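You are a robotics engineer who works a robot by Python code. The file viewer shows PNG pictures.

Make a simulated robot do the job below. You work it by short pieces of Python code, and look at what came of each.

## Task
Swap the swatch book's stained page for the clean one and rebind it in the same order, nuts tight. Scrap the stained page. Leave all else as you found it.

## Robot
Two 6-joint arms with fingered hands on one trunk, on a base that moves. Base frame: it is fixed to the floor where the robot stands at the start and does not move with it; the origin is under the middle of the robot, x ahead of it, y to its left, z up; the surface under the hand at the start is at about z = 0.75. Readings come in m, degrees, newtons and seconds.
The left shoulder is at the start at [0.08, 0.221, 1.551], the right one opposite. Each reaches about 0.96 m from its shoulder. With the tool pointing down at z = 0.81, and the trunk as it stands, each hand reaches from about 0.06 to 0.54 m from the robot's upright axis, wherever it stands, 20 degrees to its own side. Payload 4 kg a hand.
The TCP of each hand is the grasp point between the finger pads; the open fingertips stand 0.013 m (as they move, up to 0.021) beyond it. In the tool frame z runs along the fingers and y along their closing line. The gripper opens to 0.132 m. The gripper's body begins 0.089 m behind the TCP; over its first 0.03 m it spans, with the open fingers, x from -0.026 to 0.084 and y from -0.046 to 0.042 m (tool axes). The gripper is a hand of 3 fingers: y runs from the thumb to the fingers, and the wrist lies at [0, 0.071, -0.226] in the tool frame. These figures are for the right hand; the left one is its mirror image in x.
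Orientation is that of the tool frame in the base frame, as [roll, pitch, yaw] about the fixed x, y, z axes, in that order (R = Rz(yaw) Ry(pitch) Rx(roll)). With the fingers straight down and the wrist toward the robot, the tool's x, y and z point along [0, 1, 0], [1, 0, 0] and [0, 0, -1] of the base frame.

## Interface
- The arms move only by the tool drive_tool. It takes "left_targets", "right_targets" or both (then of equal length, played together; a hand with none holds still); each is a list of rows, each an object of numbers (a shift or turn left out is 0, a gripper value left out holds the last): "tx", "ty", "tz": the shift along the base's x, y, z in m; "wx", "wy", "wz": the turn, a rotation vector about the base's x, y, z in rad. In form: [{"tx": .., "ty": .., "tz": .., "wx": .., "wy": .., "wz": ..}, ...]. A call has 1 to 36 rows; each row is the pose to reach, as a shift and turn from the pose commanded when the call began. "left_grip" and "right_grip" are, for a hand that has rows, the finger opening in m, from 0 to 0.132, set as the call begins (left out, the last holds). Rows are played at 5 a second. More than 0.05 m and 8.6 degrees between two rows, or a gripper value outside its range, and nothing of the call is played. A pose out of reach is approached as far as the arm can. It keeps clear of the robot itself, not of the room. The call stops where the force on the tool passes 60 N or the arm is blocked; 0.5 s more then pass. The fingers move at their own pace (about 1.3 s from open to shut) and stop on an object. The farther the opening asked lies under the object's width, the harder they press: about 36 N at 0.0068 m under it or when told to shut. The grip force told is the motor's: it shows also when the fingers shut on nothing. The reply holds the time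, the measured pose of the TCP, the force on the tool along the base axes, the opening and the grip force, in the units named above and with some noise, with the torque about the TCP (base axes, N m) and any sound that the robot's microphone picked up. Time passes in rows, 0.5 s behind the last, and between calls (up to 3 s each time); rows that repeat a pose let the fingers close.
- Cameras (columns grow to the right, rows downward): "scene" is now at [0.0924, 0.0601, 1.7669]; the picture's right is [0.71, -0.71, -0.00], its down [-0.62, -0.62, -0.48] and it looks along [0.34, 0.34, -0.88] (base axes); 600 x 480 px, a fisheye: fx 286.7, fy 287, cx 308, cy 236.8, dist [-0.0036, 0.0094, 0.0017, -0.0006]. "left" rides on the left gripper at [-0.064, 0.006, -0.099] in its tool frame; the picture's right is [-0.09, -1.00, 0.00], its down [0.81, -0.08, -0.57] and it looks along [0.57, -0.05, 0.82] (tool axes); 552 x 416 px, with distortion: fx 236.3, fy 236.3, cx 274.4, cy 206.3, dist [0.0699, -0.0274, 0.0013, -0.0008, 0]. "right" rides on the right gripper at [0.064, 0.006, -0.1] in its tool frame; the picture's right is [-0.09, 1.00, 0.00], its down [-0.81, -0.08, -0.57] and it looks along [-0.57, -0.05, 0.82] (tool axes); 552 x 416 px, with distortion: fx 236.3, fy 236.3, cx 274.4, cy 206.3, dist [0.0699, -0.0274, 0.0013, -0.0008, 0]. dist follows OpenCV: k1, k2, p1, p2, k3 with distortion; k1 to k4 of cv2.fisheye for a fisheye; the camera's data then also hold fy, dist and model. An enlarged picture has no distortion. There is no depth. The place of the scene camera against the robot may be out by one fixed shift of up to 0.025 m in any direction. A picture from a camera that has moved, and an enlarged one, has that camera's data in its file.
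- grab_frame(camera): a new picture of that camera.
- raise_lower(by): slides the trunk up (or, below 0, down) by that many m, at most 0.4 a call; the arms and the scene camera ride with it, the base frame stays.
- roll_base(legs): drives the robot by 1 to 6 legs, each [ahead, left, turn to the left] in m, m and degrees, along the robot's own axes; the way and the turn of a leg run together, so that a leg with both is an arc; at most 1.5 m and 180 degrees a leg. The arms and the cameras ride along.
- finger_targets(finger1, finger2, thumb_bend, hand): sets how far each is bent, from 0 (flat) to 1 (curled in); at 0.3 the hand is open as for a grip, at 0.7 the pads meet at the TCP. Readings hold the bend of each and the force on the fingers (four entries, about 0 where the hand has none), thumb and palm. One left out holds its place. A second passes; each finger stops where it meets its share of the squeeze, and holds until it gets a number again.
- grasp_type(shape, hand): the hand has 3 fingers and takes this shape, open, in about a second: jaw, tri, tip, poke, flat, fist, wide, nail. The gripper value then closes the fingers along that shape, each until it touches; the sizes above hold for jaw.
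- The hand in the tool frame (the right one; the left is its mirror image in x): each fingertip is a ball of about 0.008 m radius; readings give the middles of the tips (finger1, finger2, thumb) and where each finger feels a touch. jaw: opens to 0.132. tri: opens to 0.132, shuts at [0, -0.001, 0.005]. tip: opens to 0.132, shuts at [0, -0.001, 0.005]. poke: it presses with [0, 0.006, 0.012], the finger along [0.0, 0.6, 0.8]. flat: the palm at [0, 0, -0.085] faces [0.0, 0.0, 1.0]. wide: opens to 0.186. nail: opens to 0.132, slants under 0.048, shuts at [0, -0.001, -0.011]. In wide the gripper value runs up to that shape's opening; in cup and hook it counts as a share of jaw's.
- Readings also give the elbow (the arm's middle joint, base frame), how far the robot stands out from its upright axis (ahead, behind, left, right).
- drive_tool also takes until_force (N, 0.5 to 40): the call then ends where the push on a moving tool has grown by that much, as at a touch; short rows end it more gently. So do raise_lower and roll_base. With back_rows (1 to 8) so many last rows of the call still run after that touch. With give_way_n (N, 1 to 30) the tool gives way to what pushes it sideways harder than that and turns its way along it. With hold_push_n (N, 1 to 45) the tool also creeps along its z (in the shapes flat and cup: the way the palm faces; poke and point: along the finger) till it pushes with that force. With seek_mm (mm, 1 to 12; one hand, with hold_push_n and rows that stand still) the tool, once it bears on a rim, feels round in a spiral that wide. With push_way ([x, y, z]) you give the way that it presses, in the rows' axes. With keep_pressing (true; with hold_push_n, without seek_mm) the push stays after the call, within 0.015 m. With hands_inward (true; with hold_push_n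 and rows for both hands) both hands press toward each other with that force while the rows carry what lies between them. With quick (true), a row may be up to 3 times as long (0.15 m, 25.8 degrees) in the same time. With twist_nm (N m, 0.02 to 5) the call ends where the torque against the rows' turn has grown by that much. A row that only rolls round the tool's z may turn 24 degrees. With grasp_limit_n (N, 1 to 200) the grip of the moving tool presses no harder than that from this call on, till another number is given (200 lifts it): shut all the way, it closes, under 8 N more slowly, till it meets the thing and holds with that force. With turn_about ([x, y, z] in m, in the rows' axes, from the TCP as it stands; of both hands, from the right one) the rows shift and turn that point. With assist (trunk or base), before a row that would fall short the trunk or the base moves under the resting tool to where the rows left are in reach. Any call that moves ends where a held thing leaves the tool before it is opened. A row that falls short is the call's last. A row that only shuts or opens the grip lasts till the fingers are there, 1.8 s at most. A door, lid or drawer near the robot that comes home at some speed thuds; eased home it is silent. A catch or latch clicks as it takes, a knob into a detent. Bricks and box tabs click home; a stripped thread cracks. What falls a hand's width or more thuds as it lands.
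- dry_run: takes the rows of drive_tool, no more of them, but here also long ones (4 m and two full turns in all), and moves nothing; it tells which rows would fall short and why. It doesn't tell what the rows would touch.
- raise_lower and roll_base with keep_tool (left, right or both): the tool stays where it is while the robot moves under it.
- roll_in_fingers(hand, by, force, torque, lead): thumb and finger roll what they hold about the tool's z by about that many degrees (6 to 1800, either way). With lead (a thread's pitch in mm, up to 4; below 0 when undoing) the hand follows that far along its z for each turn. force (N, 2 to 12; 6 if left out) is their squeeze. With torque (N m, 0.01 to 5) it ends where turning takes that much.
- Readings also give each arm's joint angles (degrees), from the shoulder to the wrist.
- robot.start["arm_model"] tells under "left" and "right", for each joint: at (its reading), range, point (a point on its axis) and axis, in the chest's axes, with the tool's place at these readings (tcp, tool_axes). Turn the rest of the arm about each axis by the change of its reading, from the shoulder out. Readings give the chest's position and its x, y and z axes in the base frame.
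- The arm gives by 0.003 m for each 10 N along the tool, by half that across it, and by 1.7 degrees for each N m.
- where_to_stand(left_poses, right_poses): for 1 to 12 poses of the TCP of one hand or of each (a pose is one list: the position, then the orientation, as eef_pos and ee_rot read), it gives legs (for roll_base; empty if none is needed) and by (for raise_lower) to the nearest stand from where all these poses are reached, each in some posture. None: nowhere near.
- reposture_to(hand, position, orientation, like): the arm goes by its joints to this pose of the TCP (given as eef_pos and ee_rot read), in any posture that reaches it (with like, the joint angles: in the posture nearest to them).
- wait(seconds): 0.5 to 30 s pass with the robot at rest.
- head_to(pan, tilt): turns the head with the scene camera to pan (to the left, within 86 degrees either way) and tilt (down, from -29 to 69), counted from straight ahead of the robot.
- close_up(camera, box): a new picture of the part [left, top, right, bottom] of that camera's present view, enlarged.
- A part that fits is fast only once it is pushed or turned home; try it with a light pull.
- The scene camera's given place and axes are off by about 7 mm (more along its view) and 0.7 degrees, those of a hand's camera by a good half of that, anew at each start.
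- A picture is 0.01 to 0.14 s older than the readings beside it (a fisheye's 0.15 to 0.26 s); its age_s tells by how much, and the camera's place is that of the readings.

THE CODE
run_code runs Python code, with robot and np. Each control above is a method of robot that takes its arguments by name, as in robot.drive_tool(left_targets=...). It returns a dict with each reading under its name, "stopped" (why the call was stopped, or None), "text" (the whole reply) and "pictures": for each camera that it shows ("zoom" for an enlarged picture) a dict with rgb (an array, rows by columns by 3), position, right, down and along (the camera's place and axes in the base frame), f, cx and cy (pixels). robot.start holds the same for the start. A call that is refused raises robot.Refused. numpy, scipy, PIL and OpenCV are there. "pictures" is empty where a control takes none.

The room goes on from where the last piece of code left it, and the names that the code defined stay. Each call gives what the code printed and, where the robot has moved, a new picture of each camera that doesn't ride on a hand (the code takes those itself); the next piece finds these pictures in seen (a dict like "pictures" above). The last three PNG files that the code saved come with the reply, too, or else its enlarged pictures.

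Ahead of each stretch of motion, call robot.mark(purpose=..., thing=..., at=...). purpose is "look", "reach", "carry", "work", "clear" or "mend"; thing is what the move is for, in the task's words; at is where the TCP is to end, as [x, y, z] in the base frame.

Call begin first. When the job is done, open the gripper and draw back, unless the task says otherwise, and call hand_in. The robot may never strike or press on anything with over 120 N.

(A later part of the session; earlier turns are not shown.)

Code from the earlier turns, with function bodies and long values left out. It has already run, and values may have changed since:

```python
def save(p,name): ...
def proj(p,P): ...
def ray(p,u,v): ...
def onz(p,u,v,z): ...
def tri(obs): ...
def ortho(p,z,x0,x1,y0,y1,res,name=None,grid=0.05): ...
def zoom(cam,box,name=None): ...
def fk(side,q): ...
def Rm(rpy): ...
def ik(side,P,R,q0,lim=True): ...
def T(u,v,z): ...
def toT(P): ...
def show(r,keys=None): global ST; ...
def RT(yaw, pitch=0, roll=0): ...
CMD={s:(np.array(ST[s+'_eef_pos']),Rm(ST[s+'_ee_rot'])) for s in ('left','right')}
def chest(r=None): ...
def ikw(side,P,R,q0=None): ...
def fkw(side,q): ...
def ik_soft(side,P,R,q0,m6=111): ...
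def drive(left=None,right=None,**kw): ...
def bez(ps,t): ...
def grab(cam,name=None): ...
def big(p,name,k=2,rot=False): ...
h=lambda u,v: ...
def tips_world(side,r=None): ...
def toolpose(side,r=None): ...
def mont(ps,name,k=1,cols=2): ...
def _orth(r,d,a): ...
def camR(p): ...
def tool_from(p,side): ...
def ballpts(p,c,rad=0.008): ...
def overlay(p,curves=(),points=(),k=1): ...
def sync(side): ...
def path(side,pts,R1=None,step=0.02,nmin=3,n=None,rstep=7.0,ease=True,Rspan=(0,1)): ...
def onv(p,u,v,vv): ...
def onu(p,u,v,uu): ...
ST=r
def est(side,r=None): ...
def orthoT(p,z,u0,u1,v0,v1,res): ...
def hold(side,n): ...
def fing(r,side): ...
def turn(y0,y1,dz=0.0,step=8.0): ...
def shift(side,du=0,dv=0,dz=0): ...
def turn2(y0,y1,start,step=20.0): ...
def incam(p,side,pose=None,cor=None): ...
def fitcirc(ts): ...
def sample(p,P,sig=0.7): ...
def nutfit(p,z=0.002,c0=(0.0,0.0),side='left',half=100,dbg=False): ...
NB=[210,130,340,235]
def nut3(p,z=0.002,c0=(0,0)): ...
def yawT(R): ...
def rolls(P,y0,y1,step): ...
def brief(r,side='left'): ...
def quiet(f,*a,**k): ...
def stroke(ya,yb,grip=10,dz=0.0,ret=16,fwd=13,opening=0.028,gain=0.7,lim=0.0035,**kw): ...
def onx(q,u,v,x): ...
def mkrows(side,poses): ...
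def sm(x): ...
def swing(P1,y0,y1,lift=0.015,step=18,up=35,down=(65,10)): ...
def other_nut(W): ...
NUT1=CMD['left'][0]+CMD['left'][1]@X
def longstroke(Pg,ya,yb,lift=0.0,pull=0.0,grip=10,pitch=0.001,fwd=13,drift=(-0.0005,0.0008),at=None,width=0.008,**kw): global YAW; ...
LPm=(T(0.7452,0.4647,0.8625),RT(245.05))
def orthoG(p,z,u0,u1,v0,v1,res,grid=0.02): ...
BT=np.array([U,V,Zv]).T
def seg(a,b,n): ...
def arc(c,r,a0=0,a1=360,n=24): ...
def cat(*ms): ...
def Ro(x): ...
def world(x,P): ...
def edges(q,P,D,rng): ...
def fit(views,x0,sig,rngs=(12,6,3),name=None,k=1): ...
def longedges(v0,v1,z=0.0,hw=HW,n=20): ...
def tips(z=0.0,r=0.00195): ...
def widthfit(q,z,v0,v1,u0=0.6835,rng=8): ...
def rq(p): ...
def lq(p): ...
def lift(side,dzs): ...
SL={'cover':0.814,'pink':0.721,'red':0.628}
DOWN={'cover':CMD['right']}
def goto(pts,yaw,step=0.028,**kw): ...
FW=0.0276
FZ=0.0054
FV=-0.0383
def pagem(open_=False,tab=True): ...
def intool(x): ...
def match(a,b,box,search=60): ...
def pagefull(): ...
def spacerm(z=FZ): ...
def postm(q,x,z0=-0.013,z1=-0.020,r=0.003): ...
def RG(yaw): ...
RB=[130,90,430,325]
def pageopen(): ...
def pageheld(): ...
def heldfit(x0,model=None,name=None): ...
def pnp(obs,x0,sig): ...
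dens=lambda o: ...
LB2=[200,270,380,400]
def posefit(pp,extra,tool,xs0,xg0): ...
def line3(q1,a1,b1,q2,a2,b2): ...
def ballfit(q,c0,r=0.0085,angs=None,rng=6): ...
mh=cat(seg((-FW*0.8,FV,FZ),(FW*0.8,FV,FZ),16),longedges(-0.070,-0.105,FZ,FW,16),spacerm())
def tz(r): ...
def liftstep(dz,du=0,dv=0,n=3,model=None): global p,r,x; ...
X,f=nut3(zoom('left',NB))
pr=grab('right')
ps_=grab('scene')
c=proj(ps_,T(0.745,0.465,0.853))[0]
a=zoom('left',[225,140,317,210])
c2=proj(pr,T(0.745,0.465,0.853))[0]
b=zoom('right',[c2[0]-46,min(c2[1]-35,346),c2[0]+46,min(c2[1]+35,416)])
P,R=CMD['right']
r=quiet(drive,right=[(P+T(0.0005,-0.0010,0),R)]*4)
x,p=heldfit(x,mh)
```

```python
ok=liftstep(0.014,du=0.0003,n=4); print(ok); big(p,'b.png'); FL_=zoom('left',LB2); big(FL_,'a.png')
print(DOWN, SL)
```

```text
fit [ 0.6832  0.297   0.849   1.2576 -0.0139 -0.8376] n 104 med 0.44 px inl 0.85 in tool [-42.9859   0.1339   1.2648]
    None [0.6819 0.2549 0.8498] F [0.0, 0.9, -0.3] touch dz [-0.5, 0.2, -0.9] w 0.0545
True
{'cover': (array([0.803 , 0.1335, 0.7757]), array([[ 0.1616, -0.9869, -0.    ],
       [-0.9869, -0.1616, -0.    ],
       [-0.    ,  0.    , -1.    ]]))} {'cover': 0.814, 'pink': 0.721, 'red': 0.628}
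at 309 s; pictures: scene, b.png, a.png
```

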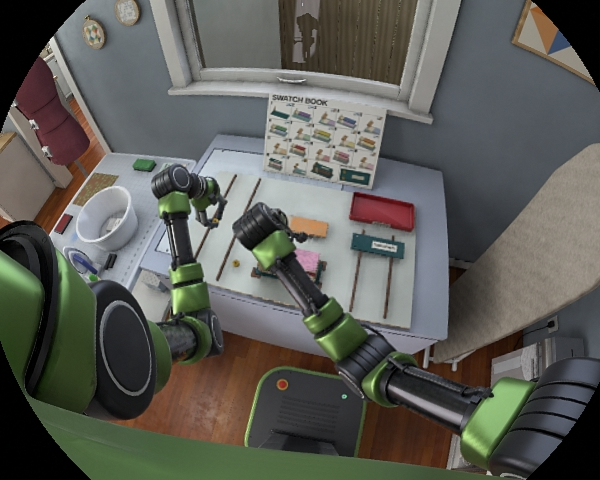

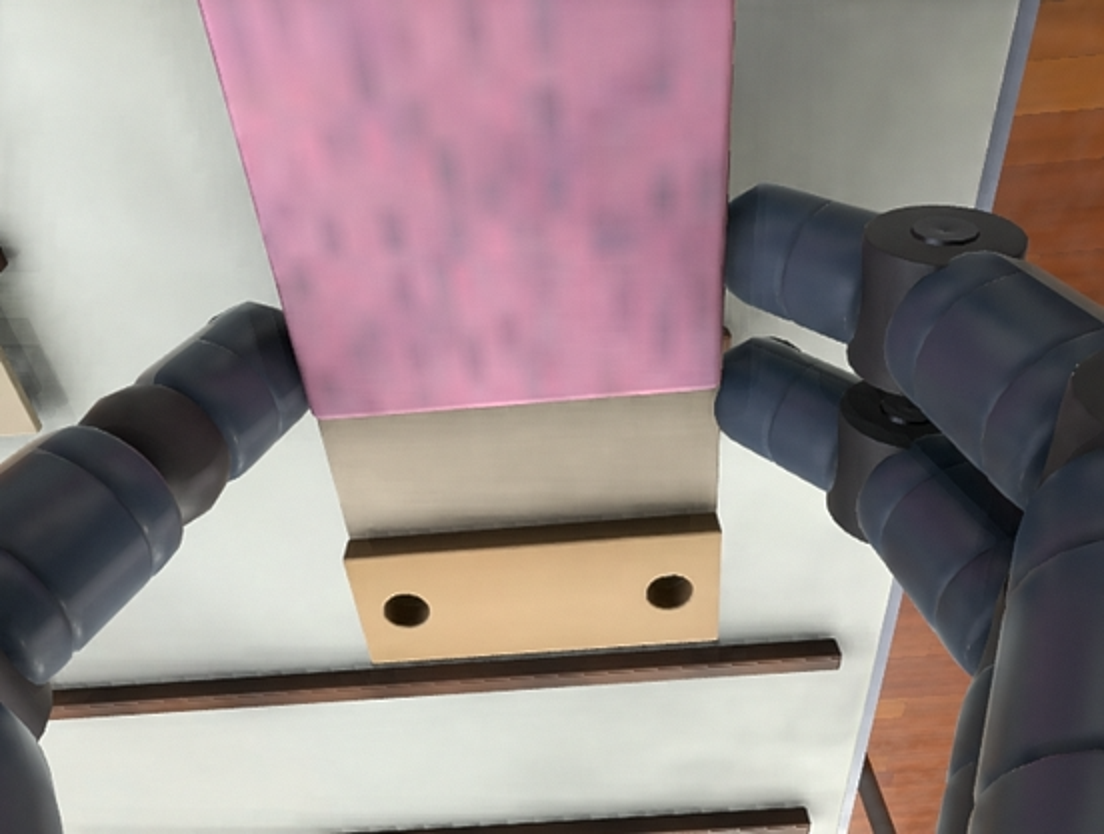

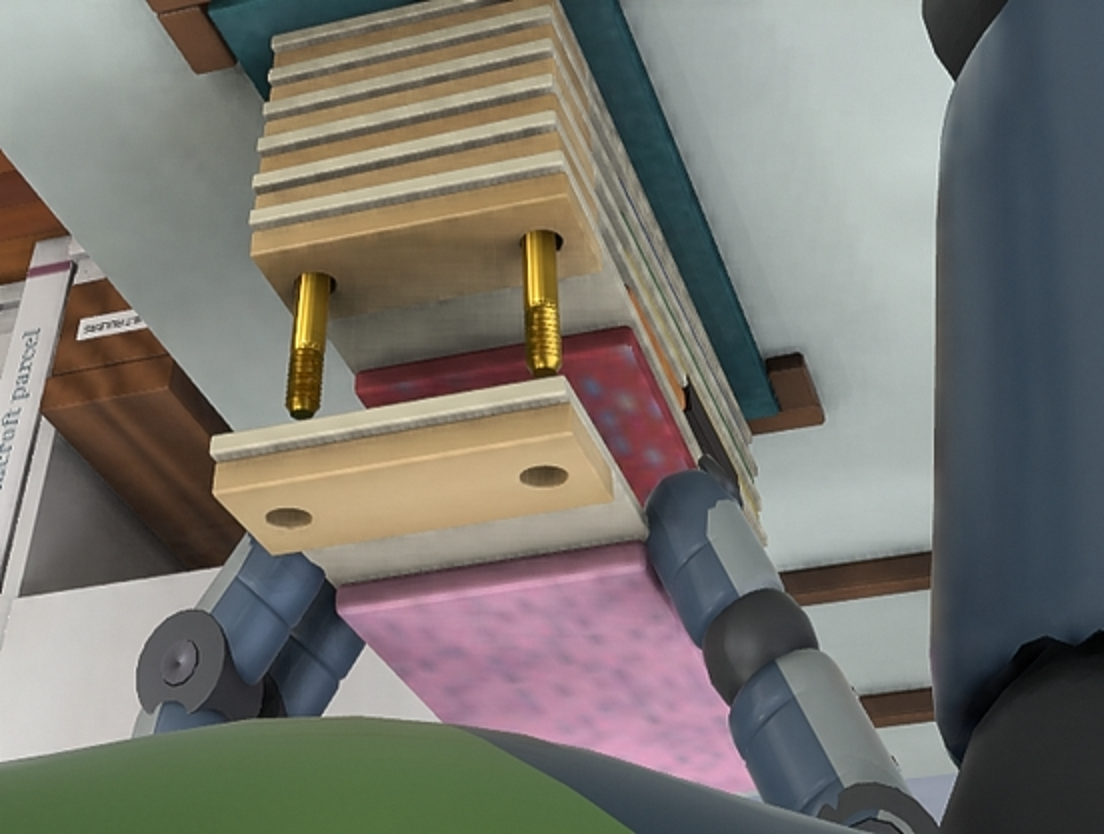

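```python
REF={'pinkL':FL_,'pinkR':p,'pinkx':x.copy(),'pinkcmd':CMD['right']}
print(toT(LPm[0]), toT(r['left_eef_pos']))
offL=np.mean([toT(ST['left_eef_pos']),toT(r['left_eef_pos']),toT(LPm[0])],0)-toT(CMD['left'][0]); print(offL)
CMD['left']=(CMD['left'][0]+[0,0,offL[2]],CMD['left'][1])
robot.mark(purpose='carry',thing='pink page with its spacer, and the second nut',at=[float(v) for v in T(0.721,-0.003,0.775)])
pr_=path('right',[(0.708,0.06,0.850),(0.721,-0.003,0.815),(0.721,-0.003,0.783)],R1=RG(-90.7),step=0.022)
pl_=path('left',[(0.745,0.385,0.815),(0.745,0.385,0.783)],n=len(pr_))
r=drive(left=pl_+[pl_[-1]],right=pr_+[pr_[-1]]); print(tz(r)); fing(r,'left')
x0=x.copy(); x0[:3]=[0.721,0.040,0.7817]; x,p=heldfit(x0,mh,'b.png')
zoom('left',[170,100,380,258],'a.png')
```

```text
[0.7452 0.4647 0.8625] [0.7455 0.4644 0.8624]
[ 0.0004 -0.0005  0.0024]
t 313.5 stopped: None
L T [0.746  0.3831 0.783 ] rot [180.0, 0.1, -104.9] F [-0.2, 0.1, -0.3] M [0.04, 0.0, -0.01] w 0.0051 gf 0.3 q [16.6, 3.6, 0.0, 102.5, 26.3, -75.7, 138.3]
R T [ 0.7209 -0.0004  0.7833] rot [179.3, -0.2, -80.6] F [0.8, 0.9, -1.1] M [0.02, -0.01, 0.0] w 0.0545 gf 5.8 q [-22.1, 0.6, 0.0, 106.2, -15.6, -70.4, -156.5]
[0.3, -0.7, -0.3]
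  tips [[-0.0119, 0.0109, 0.0047], [0.0121, 0.0116, 0.0046], [0.0, -0.0133, 0.0047]] ff [1.8, 1.2, 0.0, 0.1, 0.9, 0.0] touch [[-0.0078, 0.0087, 0.0056], [0.0081, 0.0103, 0.0048], [-0.0014, -0.0071, 0.0037]] meanF None {}
  fit [ 0.7214  0.0402  0.7816  1.4966 -0.2155 -1.1504] n 104 med 0.46 px inl 0.90 in tool [-43.1979   0.088    1.42  ]
at 314 s; pictures: scene, b.png, a.png
```

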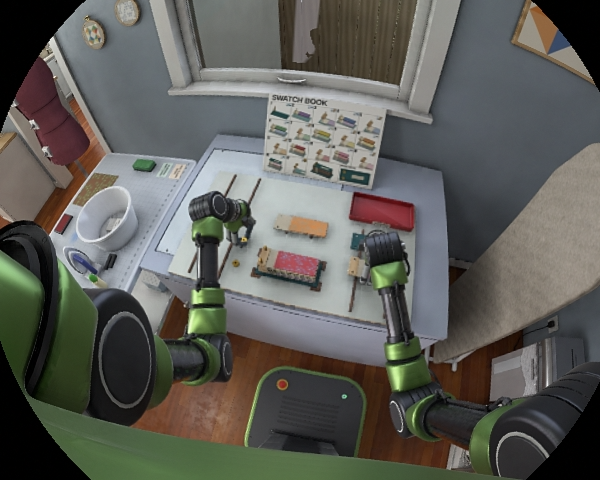

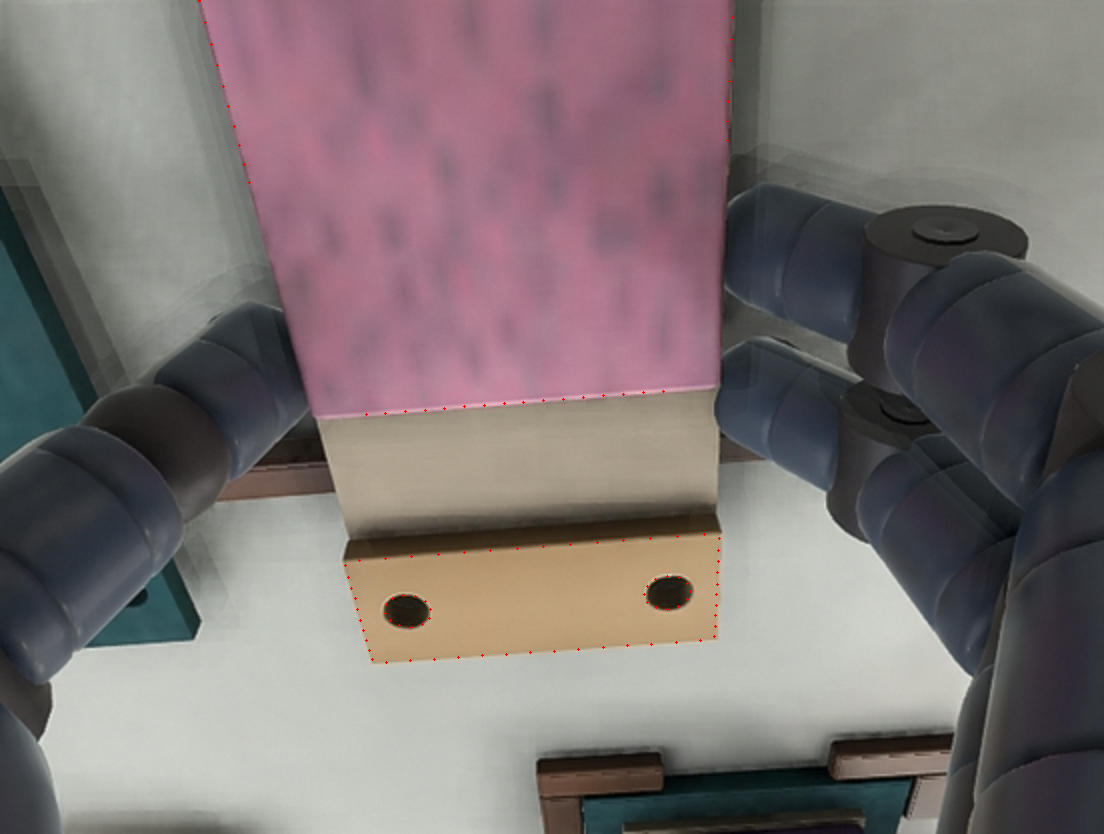

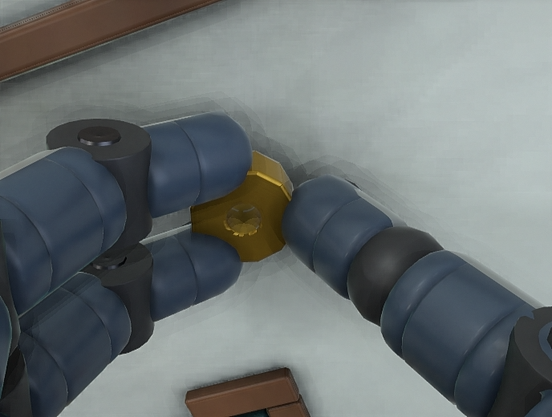

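```python
q=incam(p,'right',(T(0.7209,-0.0008,0.7833),CMD['right'][1]))
print([toT(onz(q,*h(*uv),0.7675)) for uv in ((290,466),(290,496))])
R_=CMD['right'][1]; RL_=CMD['left'][1]
r=drive(right=[(T(0.721,v,z),R_) for v,z in ((-0.004,0.780),(-0.005,0.7775),(-0.005,0.7757),(-0.005,0.7745),(-0.005,0.7745),(-0.005,0.7745))],
        left=[(T(0.745,0.385,z),RL_) for z in (0.780,0.778,0.7765,0.7755,0.7755,0.7755)])
print(tz(r)); fing(r,'left'); fing(r,'right')
x0=x.copy(); x0[:3]=[0.721,0.038,0.772]; x0[3]=0.5; x,p=heldfit(x0,mh,'b.png')
zoom('left',[170,100,380,258],'a.png')
```

```text
[array([0.7617, 0.0253, 0.7675]), array([0.7635, 0.0318, 0.7675])]
t 314.8 stopped: None
L T [0.7469 0.3846 0.7766] rot [-179.9, 0.2, -104.9] F [-0.4, 1.9, 3.5] M [0.01, -0.01, 0.0] w 0.0052 gf 0.1 q [16.6, 3.7, 0.0, 101.3, 26.4, -74.6, 137.8]
R T [ 0.72   -0.0062  0.7754] rot [179.8, -0.2, -80.7] F [1.0, -1.1, 3.0] M [-0.02, -0.13, -0.04] w 0.0545 gf 6.0 q [-21.8, 0.1, 0.0, 105.4, -15.7, -68.9, -156.2]
[0.3, 0.0, 3.7]
  tips [[-0.0119, 0.0109, 0.0047], [0.0121, 0.0116, 0.0046], [0.0001, -0.0124, 0.0036]] ff [2.4, 1.7, 0.1, 0.0, 2.8, 0.0] touch [[-0.0081, 0.0094, 0.0054], [0.0093, 0.0106, 0.0057], [0.0009, -0.0089, 0.0097]] meanF [-0.96, 0.99, 4.0] {}
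  tips [[0.0123, 0.0348, 0.0045], [-0.0114, 0.0358, 0.005], [0.0, -0.0357, 0.0045]] ff [3.0, 2.9, 0.0, 0.0, 9.3, 0.0] touch [[0.0117, 0.0292, 0.0048], [-0.0108, 0.0285, 0.005], [-0.0009, -0.0326, 0.0082]] meanF [0.76, -1.19, 3.52] {}
  fit [ 0.7214  0.0381  0.7722  0.0208 -0.3106 -1.1586] n 104 med 0.42 px inl 0.96 in tool [-43.0707   0.0873   2.2721]
at 315 s; pictures: scene, b.png, a.png
```

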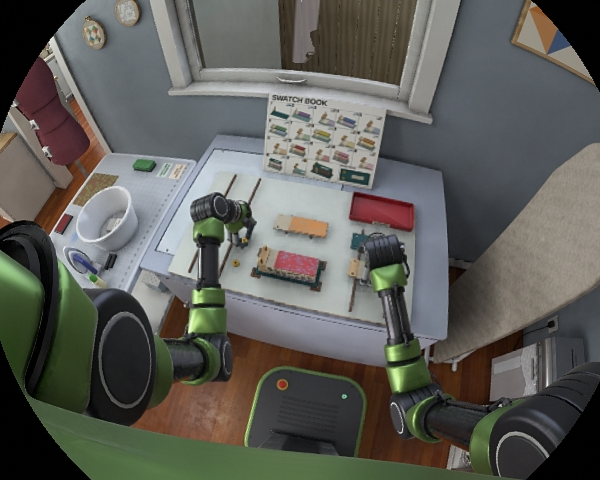

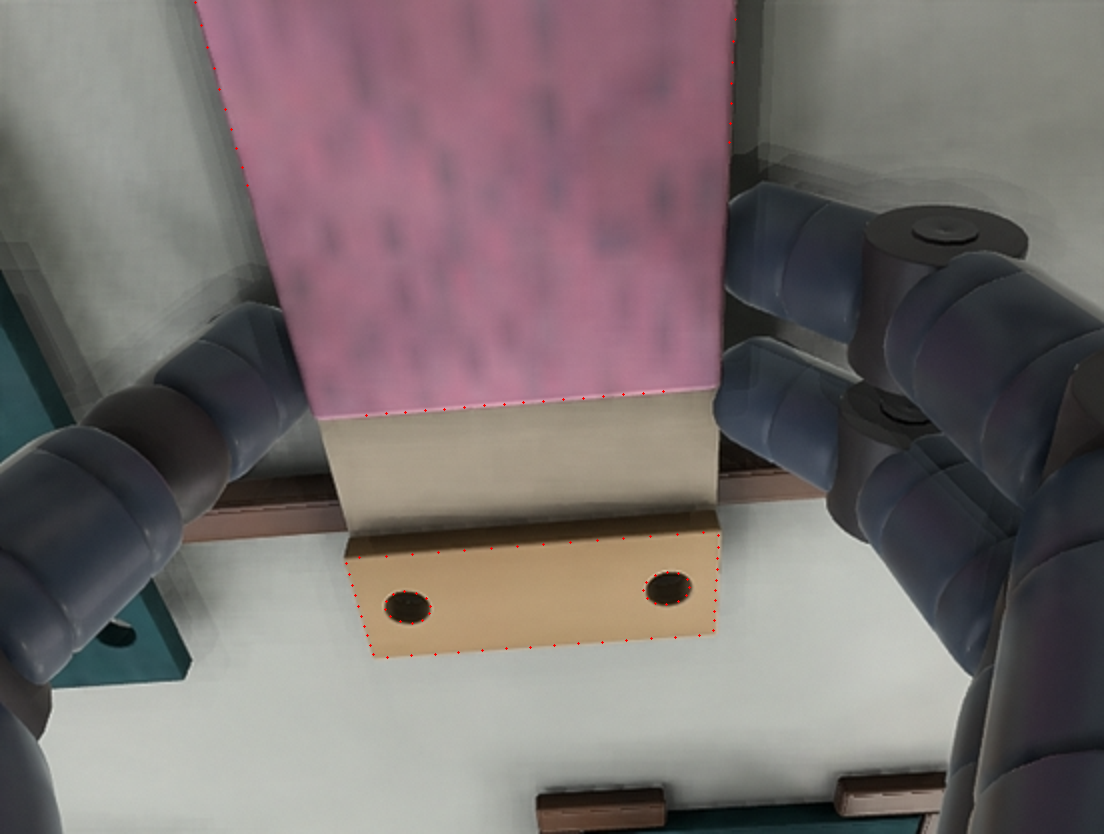

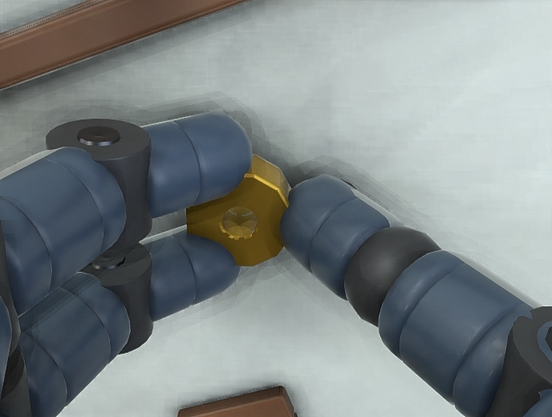

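```python
DOWN['pink']=(T(0.7205,-0.0058,0.7755),RG(-90.7)); NUT2=T(0.7465,0.385,0.772); print(toT(NUT1))
robot.mark(purpose='clear',thing='pink page and second nut',at=[float(v) for v in T(0.721,-0.005,0.80)])
r=quiet(drive,right=lift('right',[0.0008,0.0012,0.002,0.008,0.018]),left=lift('left',[0.0006,0.001,0.0015,0.006,0.016]),right_grip=0.068,left_grip=0.028); print(r['stopped'])
p=zoom('right',RB); xp,i=fit([(rq(p),pageopen())],x,[.01,.01,.003,2,1,2]); print('pink on rails',xp,i)
pn=zoom('left',[170,100,380,258],'a.png')
robot.mark(purpose='reach',thing='red page',at=[float(v) for v in T(0.6825,0.255,0.8124)])
pr_=path('right',[(0.715,0.02,0.835),(0.684,0.20,0.845),(0.6825,0.255,0.830),(0.6825,0.255,0.8128)],R1=RG(-90.6),step=0.026)
pl_=path('left',[(0.745,0.40,0.835),(0.745,0.465,0.8622)],n=len(pr_))
r=drive(left=pl_+[pl_[-1]],right=pr_+[pr_[-1]])
p=zoom('right',RB); x,i=fit([(rq(p),pageopen())],[0.683,0.299,0.8098,0,0,-1.5],[.01,.01,.003,2,1,2],name='b.png',k=2); print(x,i,intool(x)*1e3)
FL_=zoom('left',LB2); big(FL_,'c.png')
```

```text
[0.6601 0.3885 0.7718]
None
pink on rails [ 0.7207  0.039   0.7728 -0.8302 -0.4043 -1.163 ] n 120 med 0.41 px inl 0.93
t 321.5 stopped: None
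L T [0.746  0.4648 0.8614] rot [180.0, 0.1, -104.9] F [-0.4, -0.4, 0.0] M [-0.01, 0.04, 0.01] w 0.0274 gf 0.1 q [26.8, 11.3, 0.0, 106.5, 30.5, -90.4, 135.5]
R T [0.6812 0.2561 0.8142] rot [179.4, -0.3, -80.6] F [-0.4, 0.3, 0.3] M [0.01, 0.0, 0.02] w 0.0686 gf 0.1 q [-51.8, 20.9, 0.0, 84.6, -31.0, -80.8, -129.0]
[ 0.6841  0.2958  0.8103 -1.3807 -0.4766 -1.7691] n 117 med 0.25 px inl 0.85 [-40.8501  -1.2301   2.49  ]
at 322 s; pictures: scene, a.png, b.png, c.png
```

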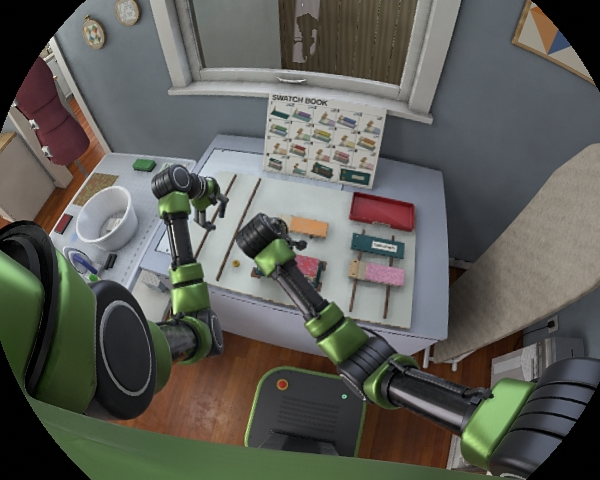

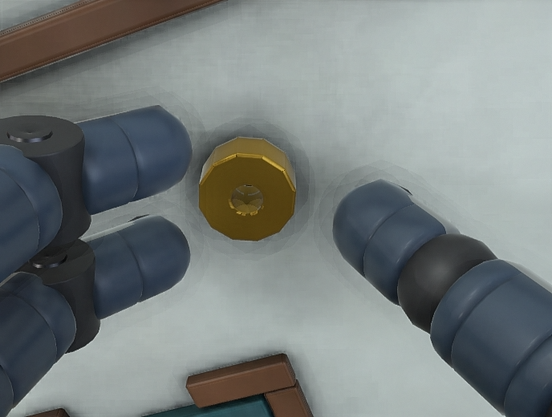

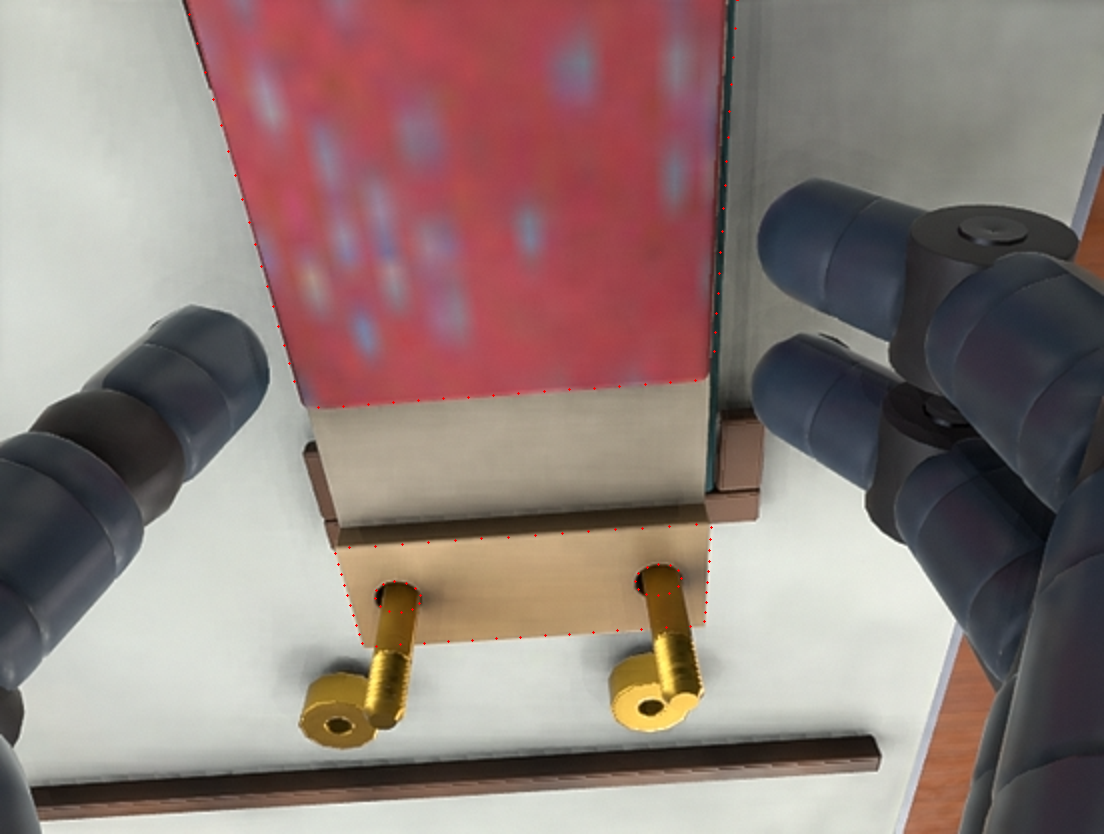

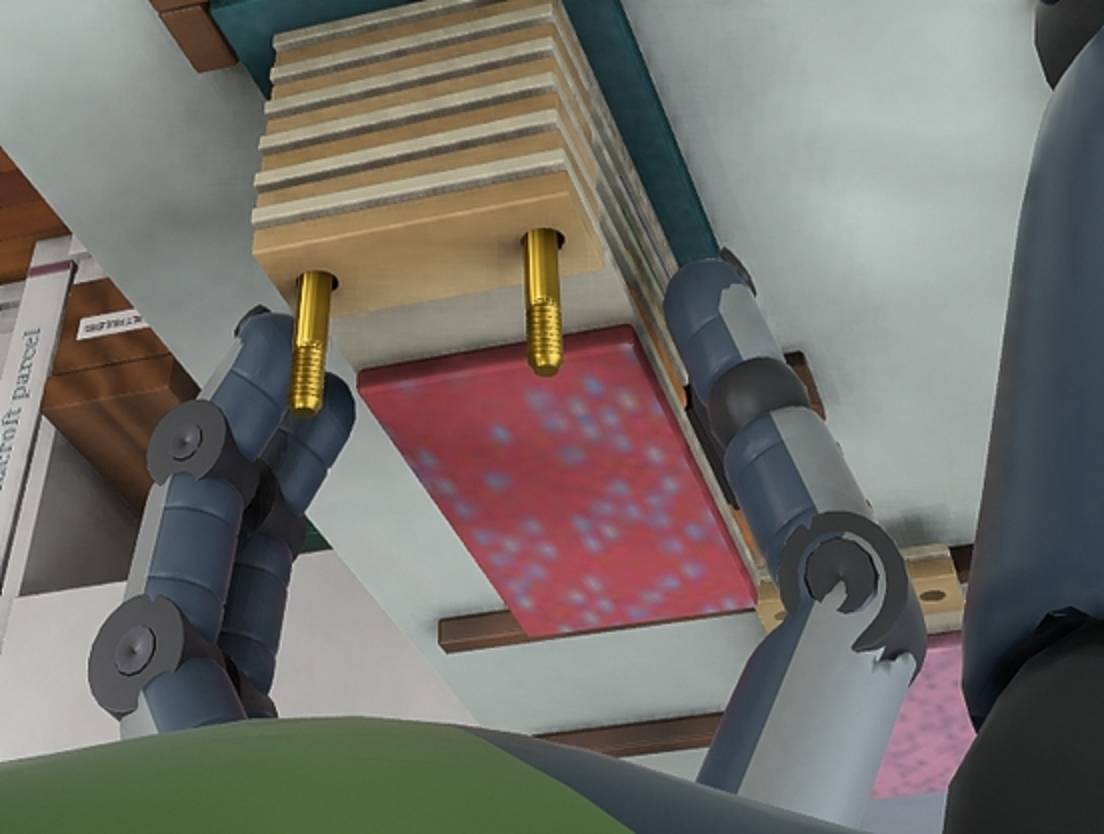

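```python
mo=cat(seg((-FW*0.9,FV,FZ),(FW*0.9,FV,FZ),16),seg((FW,-0.04,FZ),(FW,-0.105,FZ),16),seg((-FW,-0.04,FZ),(-FW,-0.105,FZ),16),spacerm())
x,i=fit([(rq(p),mo)],[0.6845,0.2965,0.8098,0,0,-1.5],[.003,.003,.003,0.05,0.05,2],rngs=(5,3,2),name='b.png',k=2); print(x,i,intool(x)*1e3)
xx,i=fit([(incam(REF['pinkR'],'right',REF['pinkcmd']),mh)],REF['pinkx'],[.01,.01,.003,2,1,2],rngs=(5,3,2)); print(xx,i)
xx,i=fit([(rq(p),spacerm())],x,[.003,.003,.003,0.05,0.05,2],rngs=(5,3,2)); print('spacer only',xx,i,intool(xx)*1e3)
```

```text
[ 0.6843  0.2968  0.8096 -0.0068  0.     -1.1248] n 108 med 0.28 px inl 0.97 [-41.8092  -1.3894   3.1602]
[ 0.6832  0.297   0.849   1.2585  0.0252 -0.8479] n 104 med 0.27 px inl 1.00
spacer only [ 0.6842  0.2962  0.81   -0.006   0.0002 -1.3309] n 69 med 0.21 px inl 0.97 [-41.217   -1.3514   2.7597]
at 322 s; pictures: b.png
```

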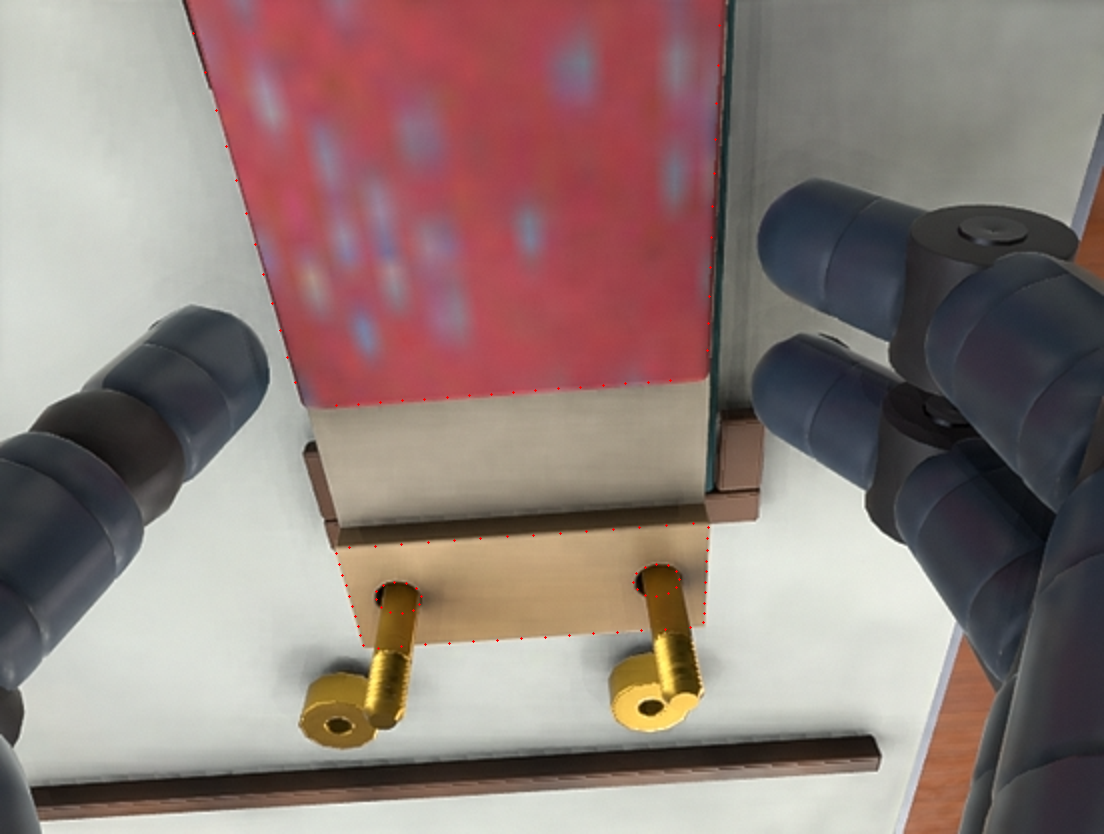

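```python
def openfit(x0,model=None):
    p=zoom('right',RB); x,i=fit([(rq(p),model or mo)],x0,[.004,.004,.003,0.05,0.05,2],rngs=(8,4,2)); print('  open fit',x,i,'in tool',intool(x)*1e3); return x,p
def heldfit(x0,model=None,name=None):
    p=zoom('right',RB); x,i=fit([(rq(p),model or mh)],x0,[.01,.01,.003,2,1,2],rngs=(10,5,2.5),name=name,k=2); print('  fit',x,i,'in tool',intool(x)*1e3); return x,p
P,R=CMD['right']; r=quiet(drive,right=[(P+T(0.0008,0,0),R)]*2,right_grip=0.064); print(toT(r['right_eef_pos']))
x,p=openfit(x); zi=intool(x)[2]
if 0.0021<zi<0.0037:
    r=drive(right=hold('right',4),right_grip=0.051,grasp_limit_n=6); fing(r,'right'); print(tz(r))
    x,p=heldfit(x,mh,'b.png')
FL_=zoom('left',LB2); big(FL_,'a.png')
```

```text
[0.6829 0.2555 0.8128]
  open fit [ 0.684   0.2959  0.8104 -0.015  -0.0001 -1.0915] n 106 med 0.28 px inl 0.96 in tool [-40.9297  -0.3291   2.3538]
t 323.8 stopped: None
R T [0.6829 0.2554 0.8128] rot [179.4, -0.2, -80.6] F [0.5, -0.4, 0.7] M [-0.02, -0.02, 0.02] w 0.0541 gf 5.8 q [-51.7, 21.1, 0.0, 84.3, -31.0, -80.5, -128.9]
  tips [[0.0112, 0.0351, 0.0051], [-0.0117, 0.035, 0.0049], [-0.0006, -0.0359, 0.0045]] ff [2.5, 2.6, 0.0, 0.1, 5.2, 0.0] touch [[0.0117, 0.0286, 0.0049], [-0.011, 0.029, 0.0053], [-0.0002, -0.0291, 0.0042]] meanF [-0.01, 0.1, 0.15] {}
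[-0.2, 0.4, -0.3]
  fit [ 0.6838  0.2956  0.8112 -0.8317 -0.5844 -1.4653] n 97 med 0.24 px inl 0.96 in tool [-40.6335  -0.1253   1.6409]
at 324 s; pictures: scene, b.png, a.png
```

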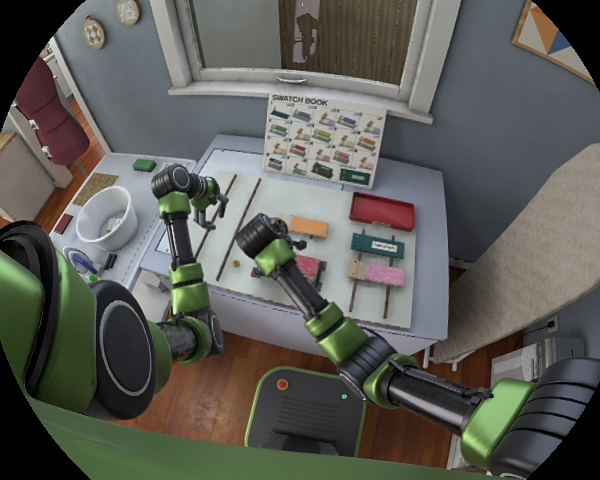

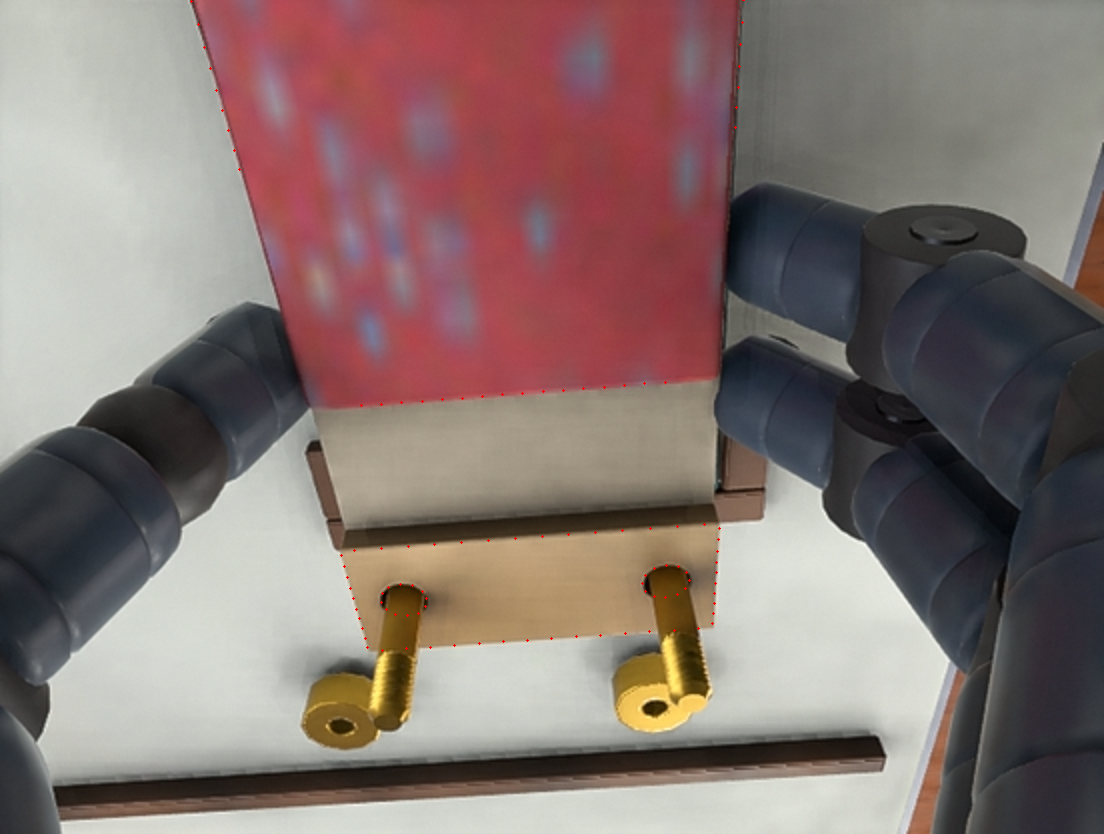

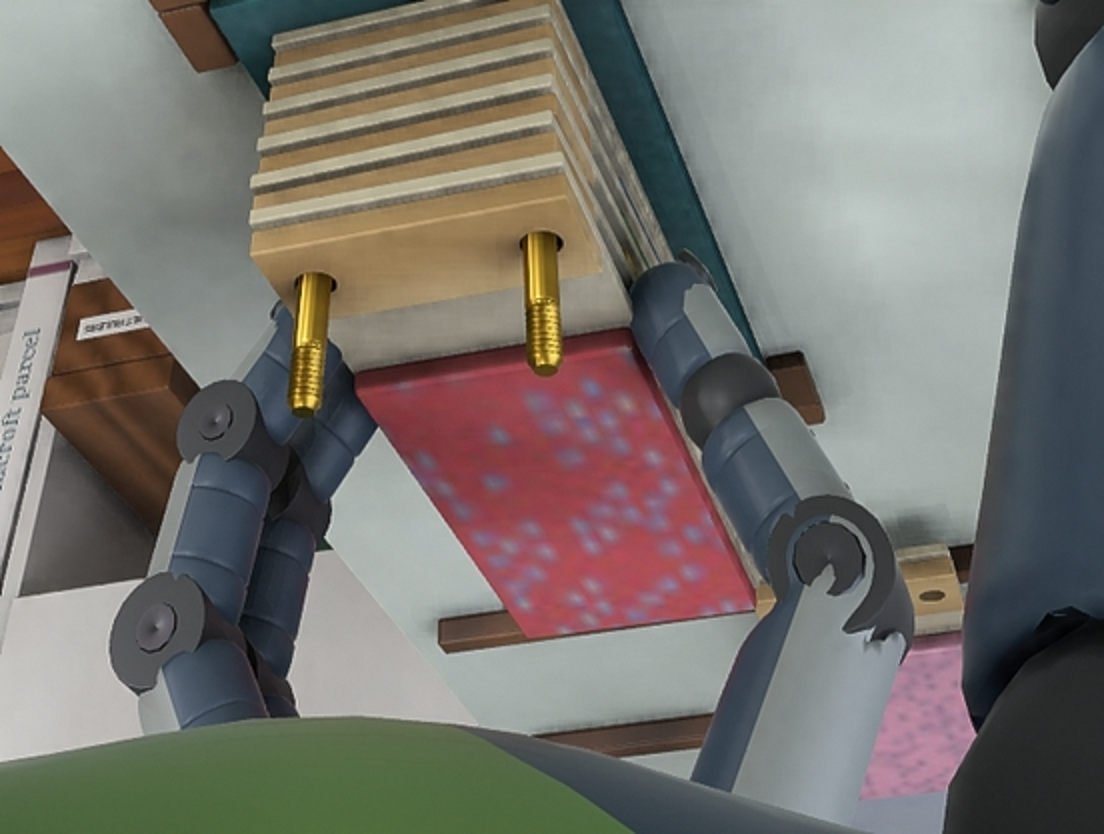

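```python
def slide(ztarget,step=0.008,model=None,maxn=8,p0=1.2):
    """move the held page along the posts, easing sideways as they push; stops if the grip looks wrong"""
    global x,r,p
    d=np.zeros(3); k=0
    while abs(toT(CMD['right'][0])[2]-ztarget)>1e-4 and k<maxn:
        k+=1; P,R=CMD['right']; dz=np.clip(ztarget-P[2],-step,step)
        if abs(ztarget-P[2]-dz)<0.003: dz=ztarget-P[2]
        if abs(x[3]-p0)>3.0 and k>1: dz=0
        D=T(d[0],d[1],0); ps=[(P+D+[0,0,dz*f],R) for f in (0.25,0.65,1,1,1)]
        r=quiet(drive,right=ps); x0=x.copy(); x0[:3]+=[d[0],d[1],dz]; x,p=heldfit(x0,model)
        F=BT.T@np.array(r['right_mean force'] or r['right_wrist_force']); t=tz(r)
        print('    z %.4f'%CMD['right'][0][2],r['stopped'],toT(r['right_eef_pos']),'meanF',F.round(2),'touch dz',t,'w',r['right_grip_width'])
        if r['stopped'] or any(a is None or abs(a)>1.6 for a in t) or abs(x[3]-p0)>6.5: return False
        drag=abs(x[3]-p0)>1.2
        d=np.clip(np.where(np.abs(F[:2])>(0.35 if drag else 0.8),F[:2]*0.0007,0),-0.0011,0.0011)
    return abs(toT(CMD['right'][0])[2]-ztarget)<2e-4
robot.mark(purpose='carry',thing='red page with its spacer',at=[float(v) for v in T(0.628,-0.005,0.7755)])
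ok=slide(0.8505); print(ok); big(p,'b.png'); FL_=zoom('left',LB2); big(FL_,'a.png')
```

```text
fit [ 0.6833  0.2959  0.8187 -0.6787 -0.9078 -0.9133] n 101 med 0.26 px inl 0.94 in tool [-40.9256   0.4147   2.1332]
    z 0.8208 None [0.6841 0.2559 0.8206] meanF [-0.57 -0.   -0.24] touch dz [0.8, 0.5, -0.7] w 0.0545
  fit [ 0.6831  0.2958  0.8285  1.7287 -0.9495 -1.2767] n 102 med 0.23 px inl 0.93 in tool [-40.8037   0.1909   0.2721]
    z 0.8288 None [0.6828 0.2558 0.8274] meanF [-0.05  0.22 -0.37] touch dz [0.7, -0.7, -0.8] w 0.0545
  fit [ 0.6832  0.2958  0.8366  1.8183 -0.925  -1.3023] n 102 med 0.24 px inl 1.00 in tool [-40.7637   0.1547   0.1762]
    z 0.8368 None [0.6823 0.2573 0.8363] meanF [ 0.31  0.28 -0.23] touch dz [0.7, -0.1, -0.4] w 0.0545
  fit [ 0.6832  0.2958  0.8446  1.8118 -1.0054 -1.3065] n 102 med 0.24 px inl 0.99 in tool [-40.7889   0.1509   0.224 ]
    z 0.8448 None [0.6824 0.2565 0.8447] meanF [ 0.05 -0.67 -0.63] touch dz [1.1, -0.7, -0.8] w 0.0545
  fit [ 0.6837  0.2957  0.8507  2.5102  0.049  -1.4067] n 102 med 0.23 px inl 0.99 in tool [-40.6945  -0.3999  -0.1958]
    z 0.8505 None [0.6849 0.2558 0.8502] meanF [ 0.6  -0.2  -0.19] touch dz [-1.0, 0.1, 0.1] w 0.0536
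True
at 330 s; pictures: scene, b.png, a.png
```

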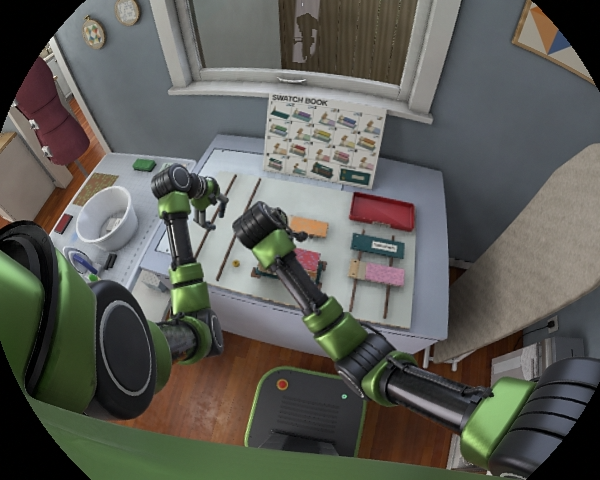

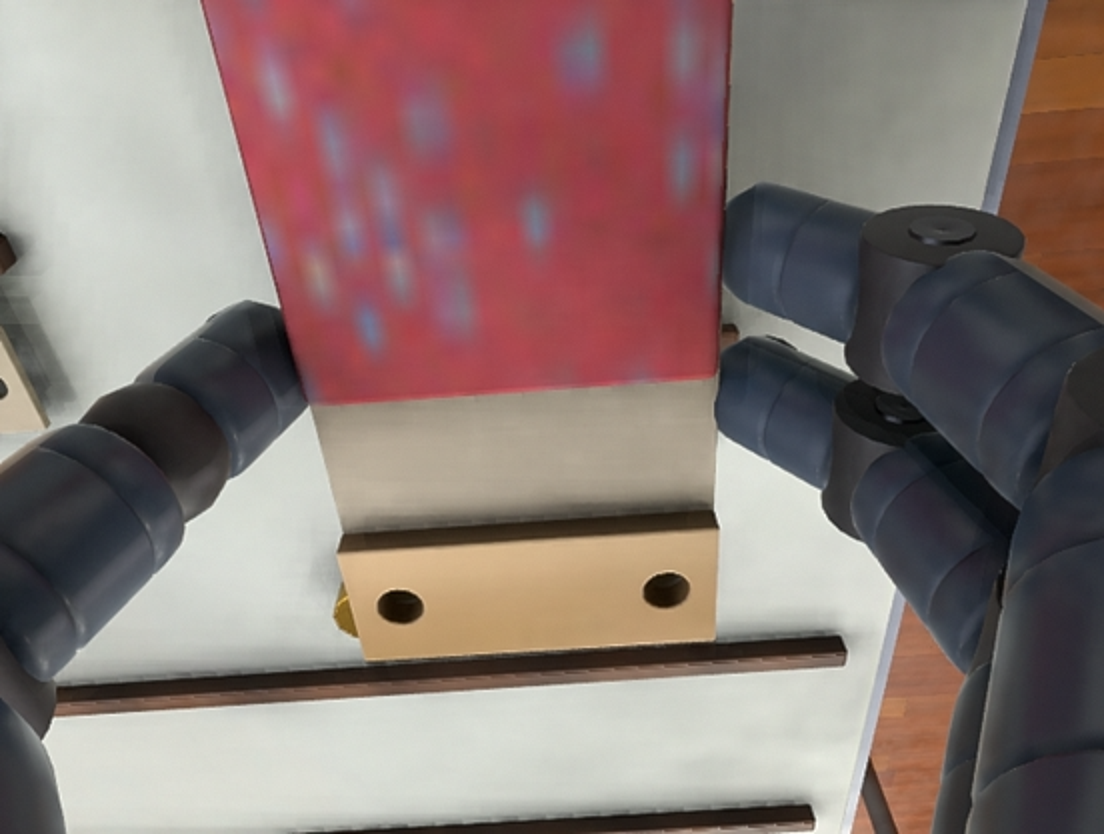

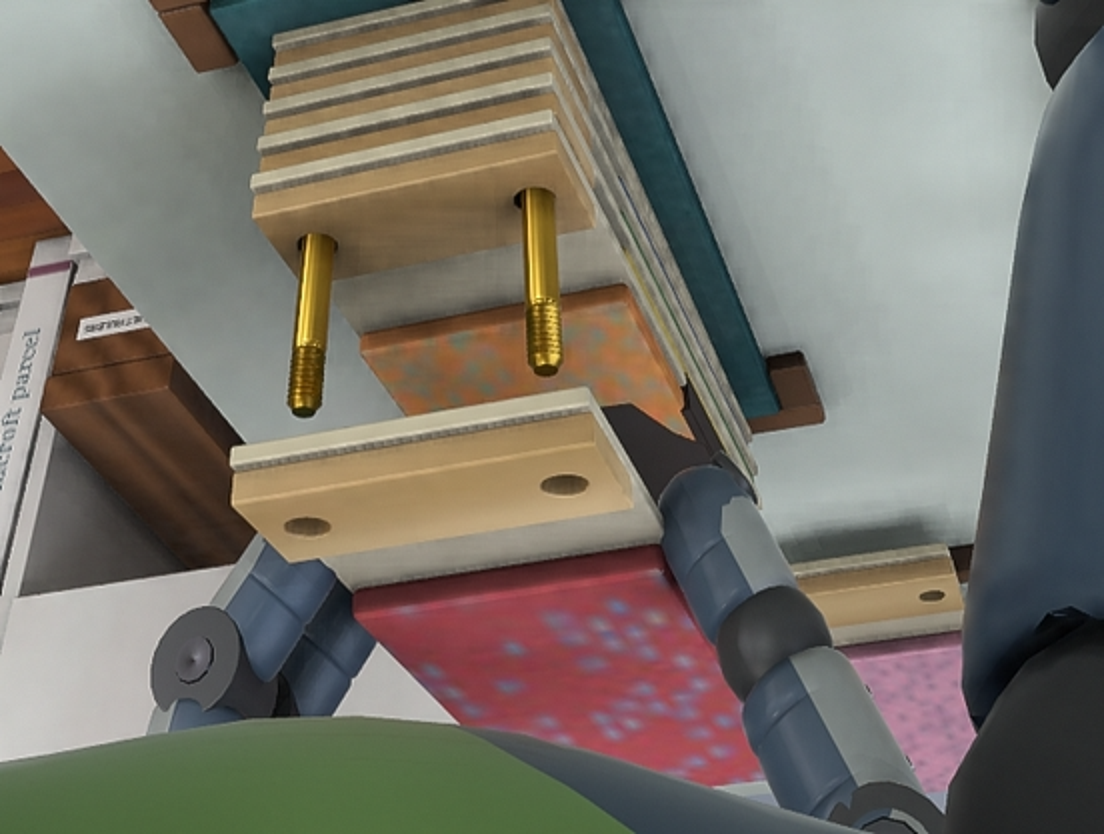

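```python
pr_=path('right',[(0.650,0.06,0.850),(0.628,-0.005,0.815),(0.628,-0.005,0.783)],R1=RG(-90.7),step=0.022)
pr_+=[(T(0.628,-0.005,z),RG(-90.7)) for z in (0.780,0.778,0.7765,0.7756,0.7756,0.7756)]
d=robot.dry_run(right_targets=mkrows('right',pr_)); print(d['text'][:200])
if d['text'].startswith('every row'):
    r=drive(right=pr_); print(tz(r)); fing(r,'right')
    x0=x.copy(); x0[:3]=[0.628,0.036,0.773]; x0[3]=0.5; x,p=heldfit(x0,mh,'b.png')
```

```text
every row is in reach
right fingertips at the last pose, as now bent (base frame): [[0.587, 0.087, 0.772], [0.583, 0.111, 0.772], [0.655, 0.11, 0.772]]
t 334.6 stopped: None
R T [ 0.6281 -0.0052  0.7766] rot [179.5, -0.2, -80.6] F [-0.4, 0.7, 1.4] M [0.02, -0.04, 0.04] w 0.0535 gf 5.8 q [-28.4, -12.6, 0.0, 118.2, -19.5, -70.9, -149.9]
[-0.8, 0.1, 2.4]
  tips [[0.0114, 0.0351, 0.0058], [-0.0119, 0.0351, 0.0049], [-0.0006, -0.0359, 0.0045]] ff [2.8, 2.8, 0.1, 0.0, 6.9, 0.1] touch [[0.012, 0.0285, 0.005], [-0.0107, 0.0293, 0.005], [-0.0005, -0.0304, 0.0069]] meanF [-0.64, 0.72, 0.89] {}
  fit [ 0.6289  0.036   0.7742  1.1245  0.1476 -1.2288] n 102 med 0.23 px inl 1.00 in tool [-41.0546  -0.449    1.416 ]
at 335 s; pictures: scene, b.png
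```

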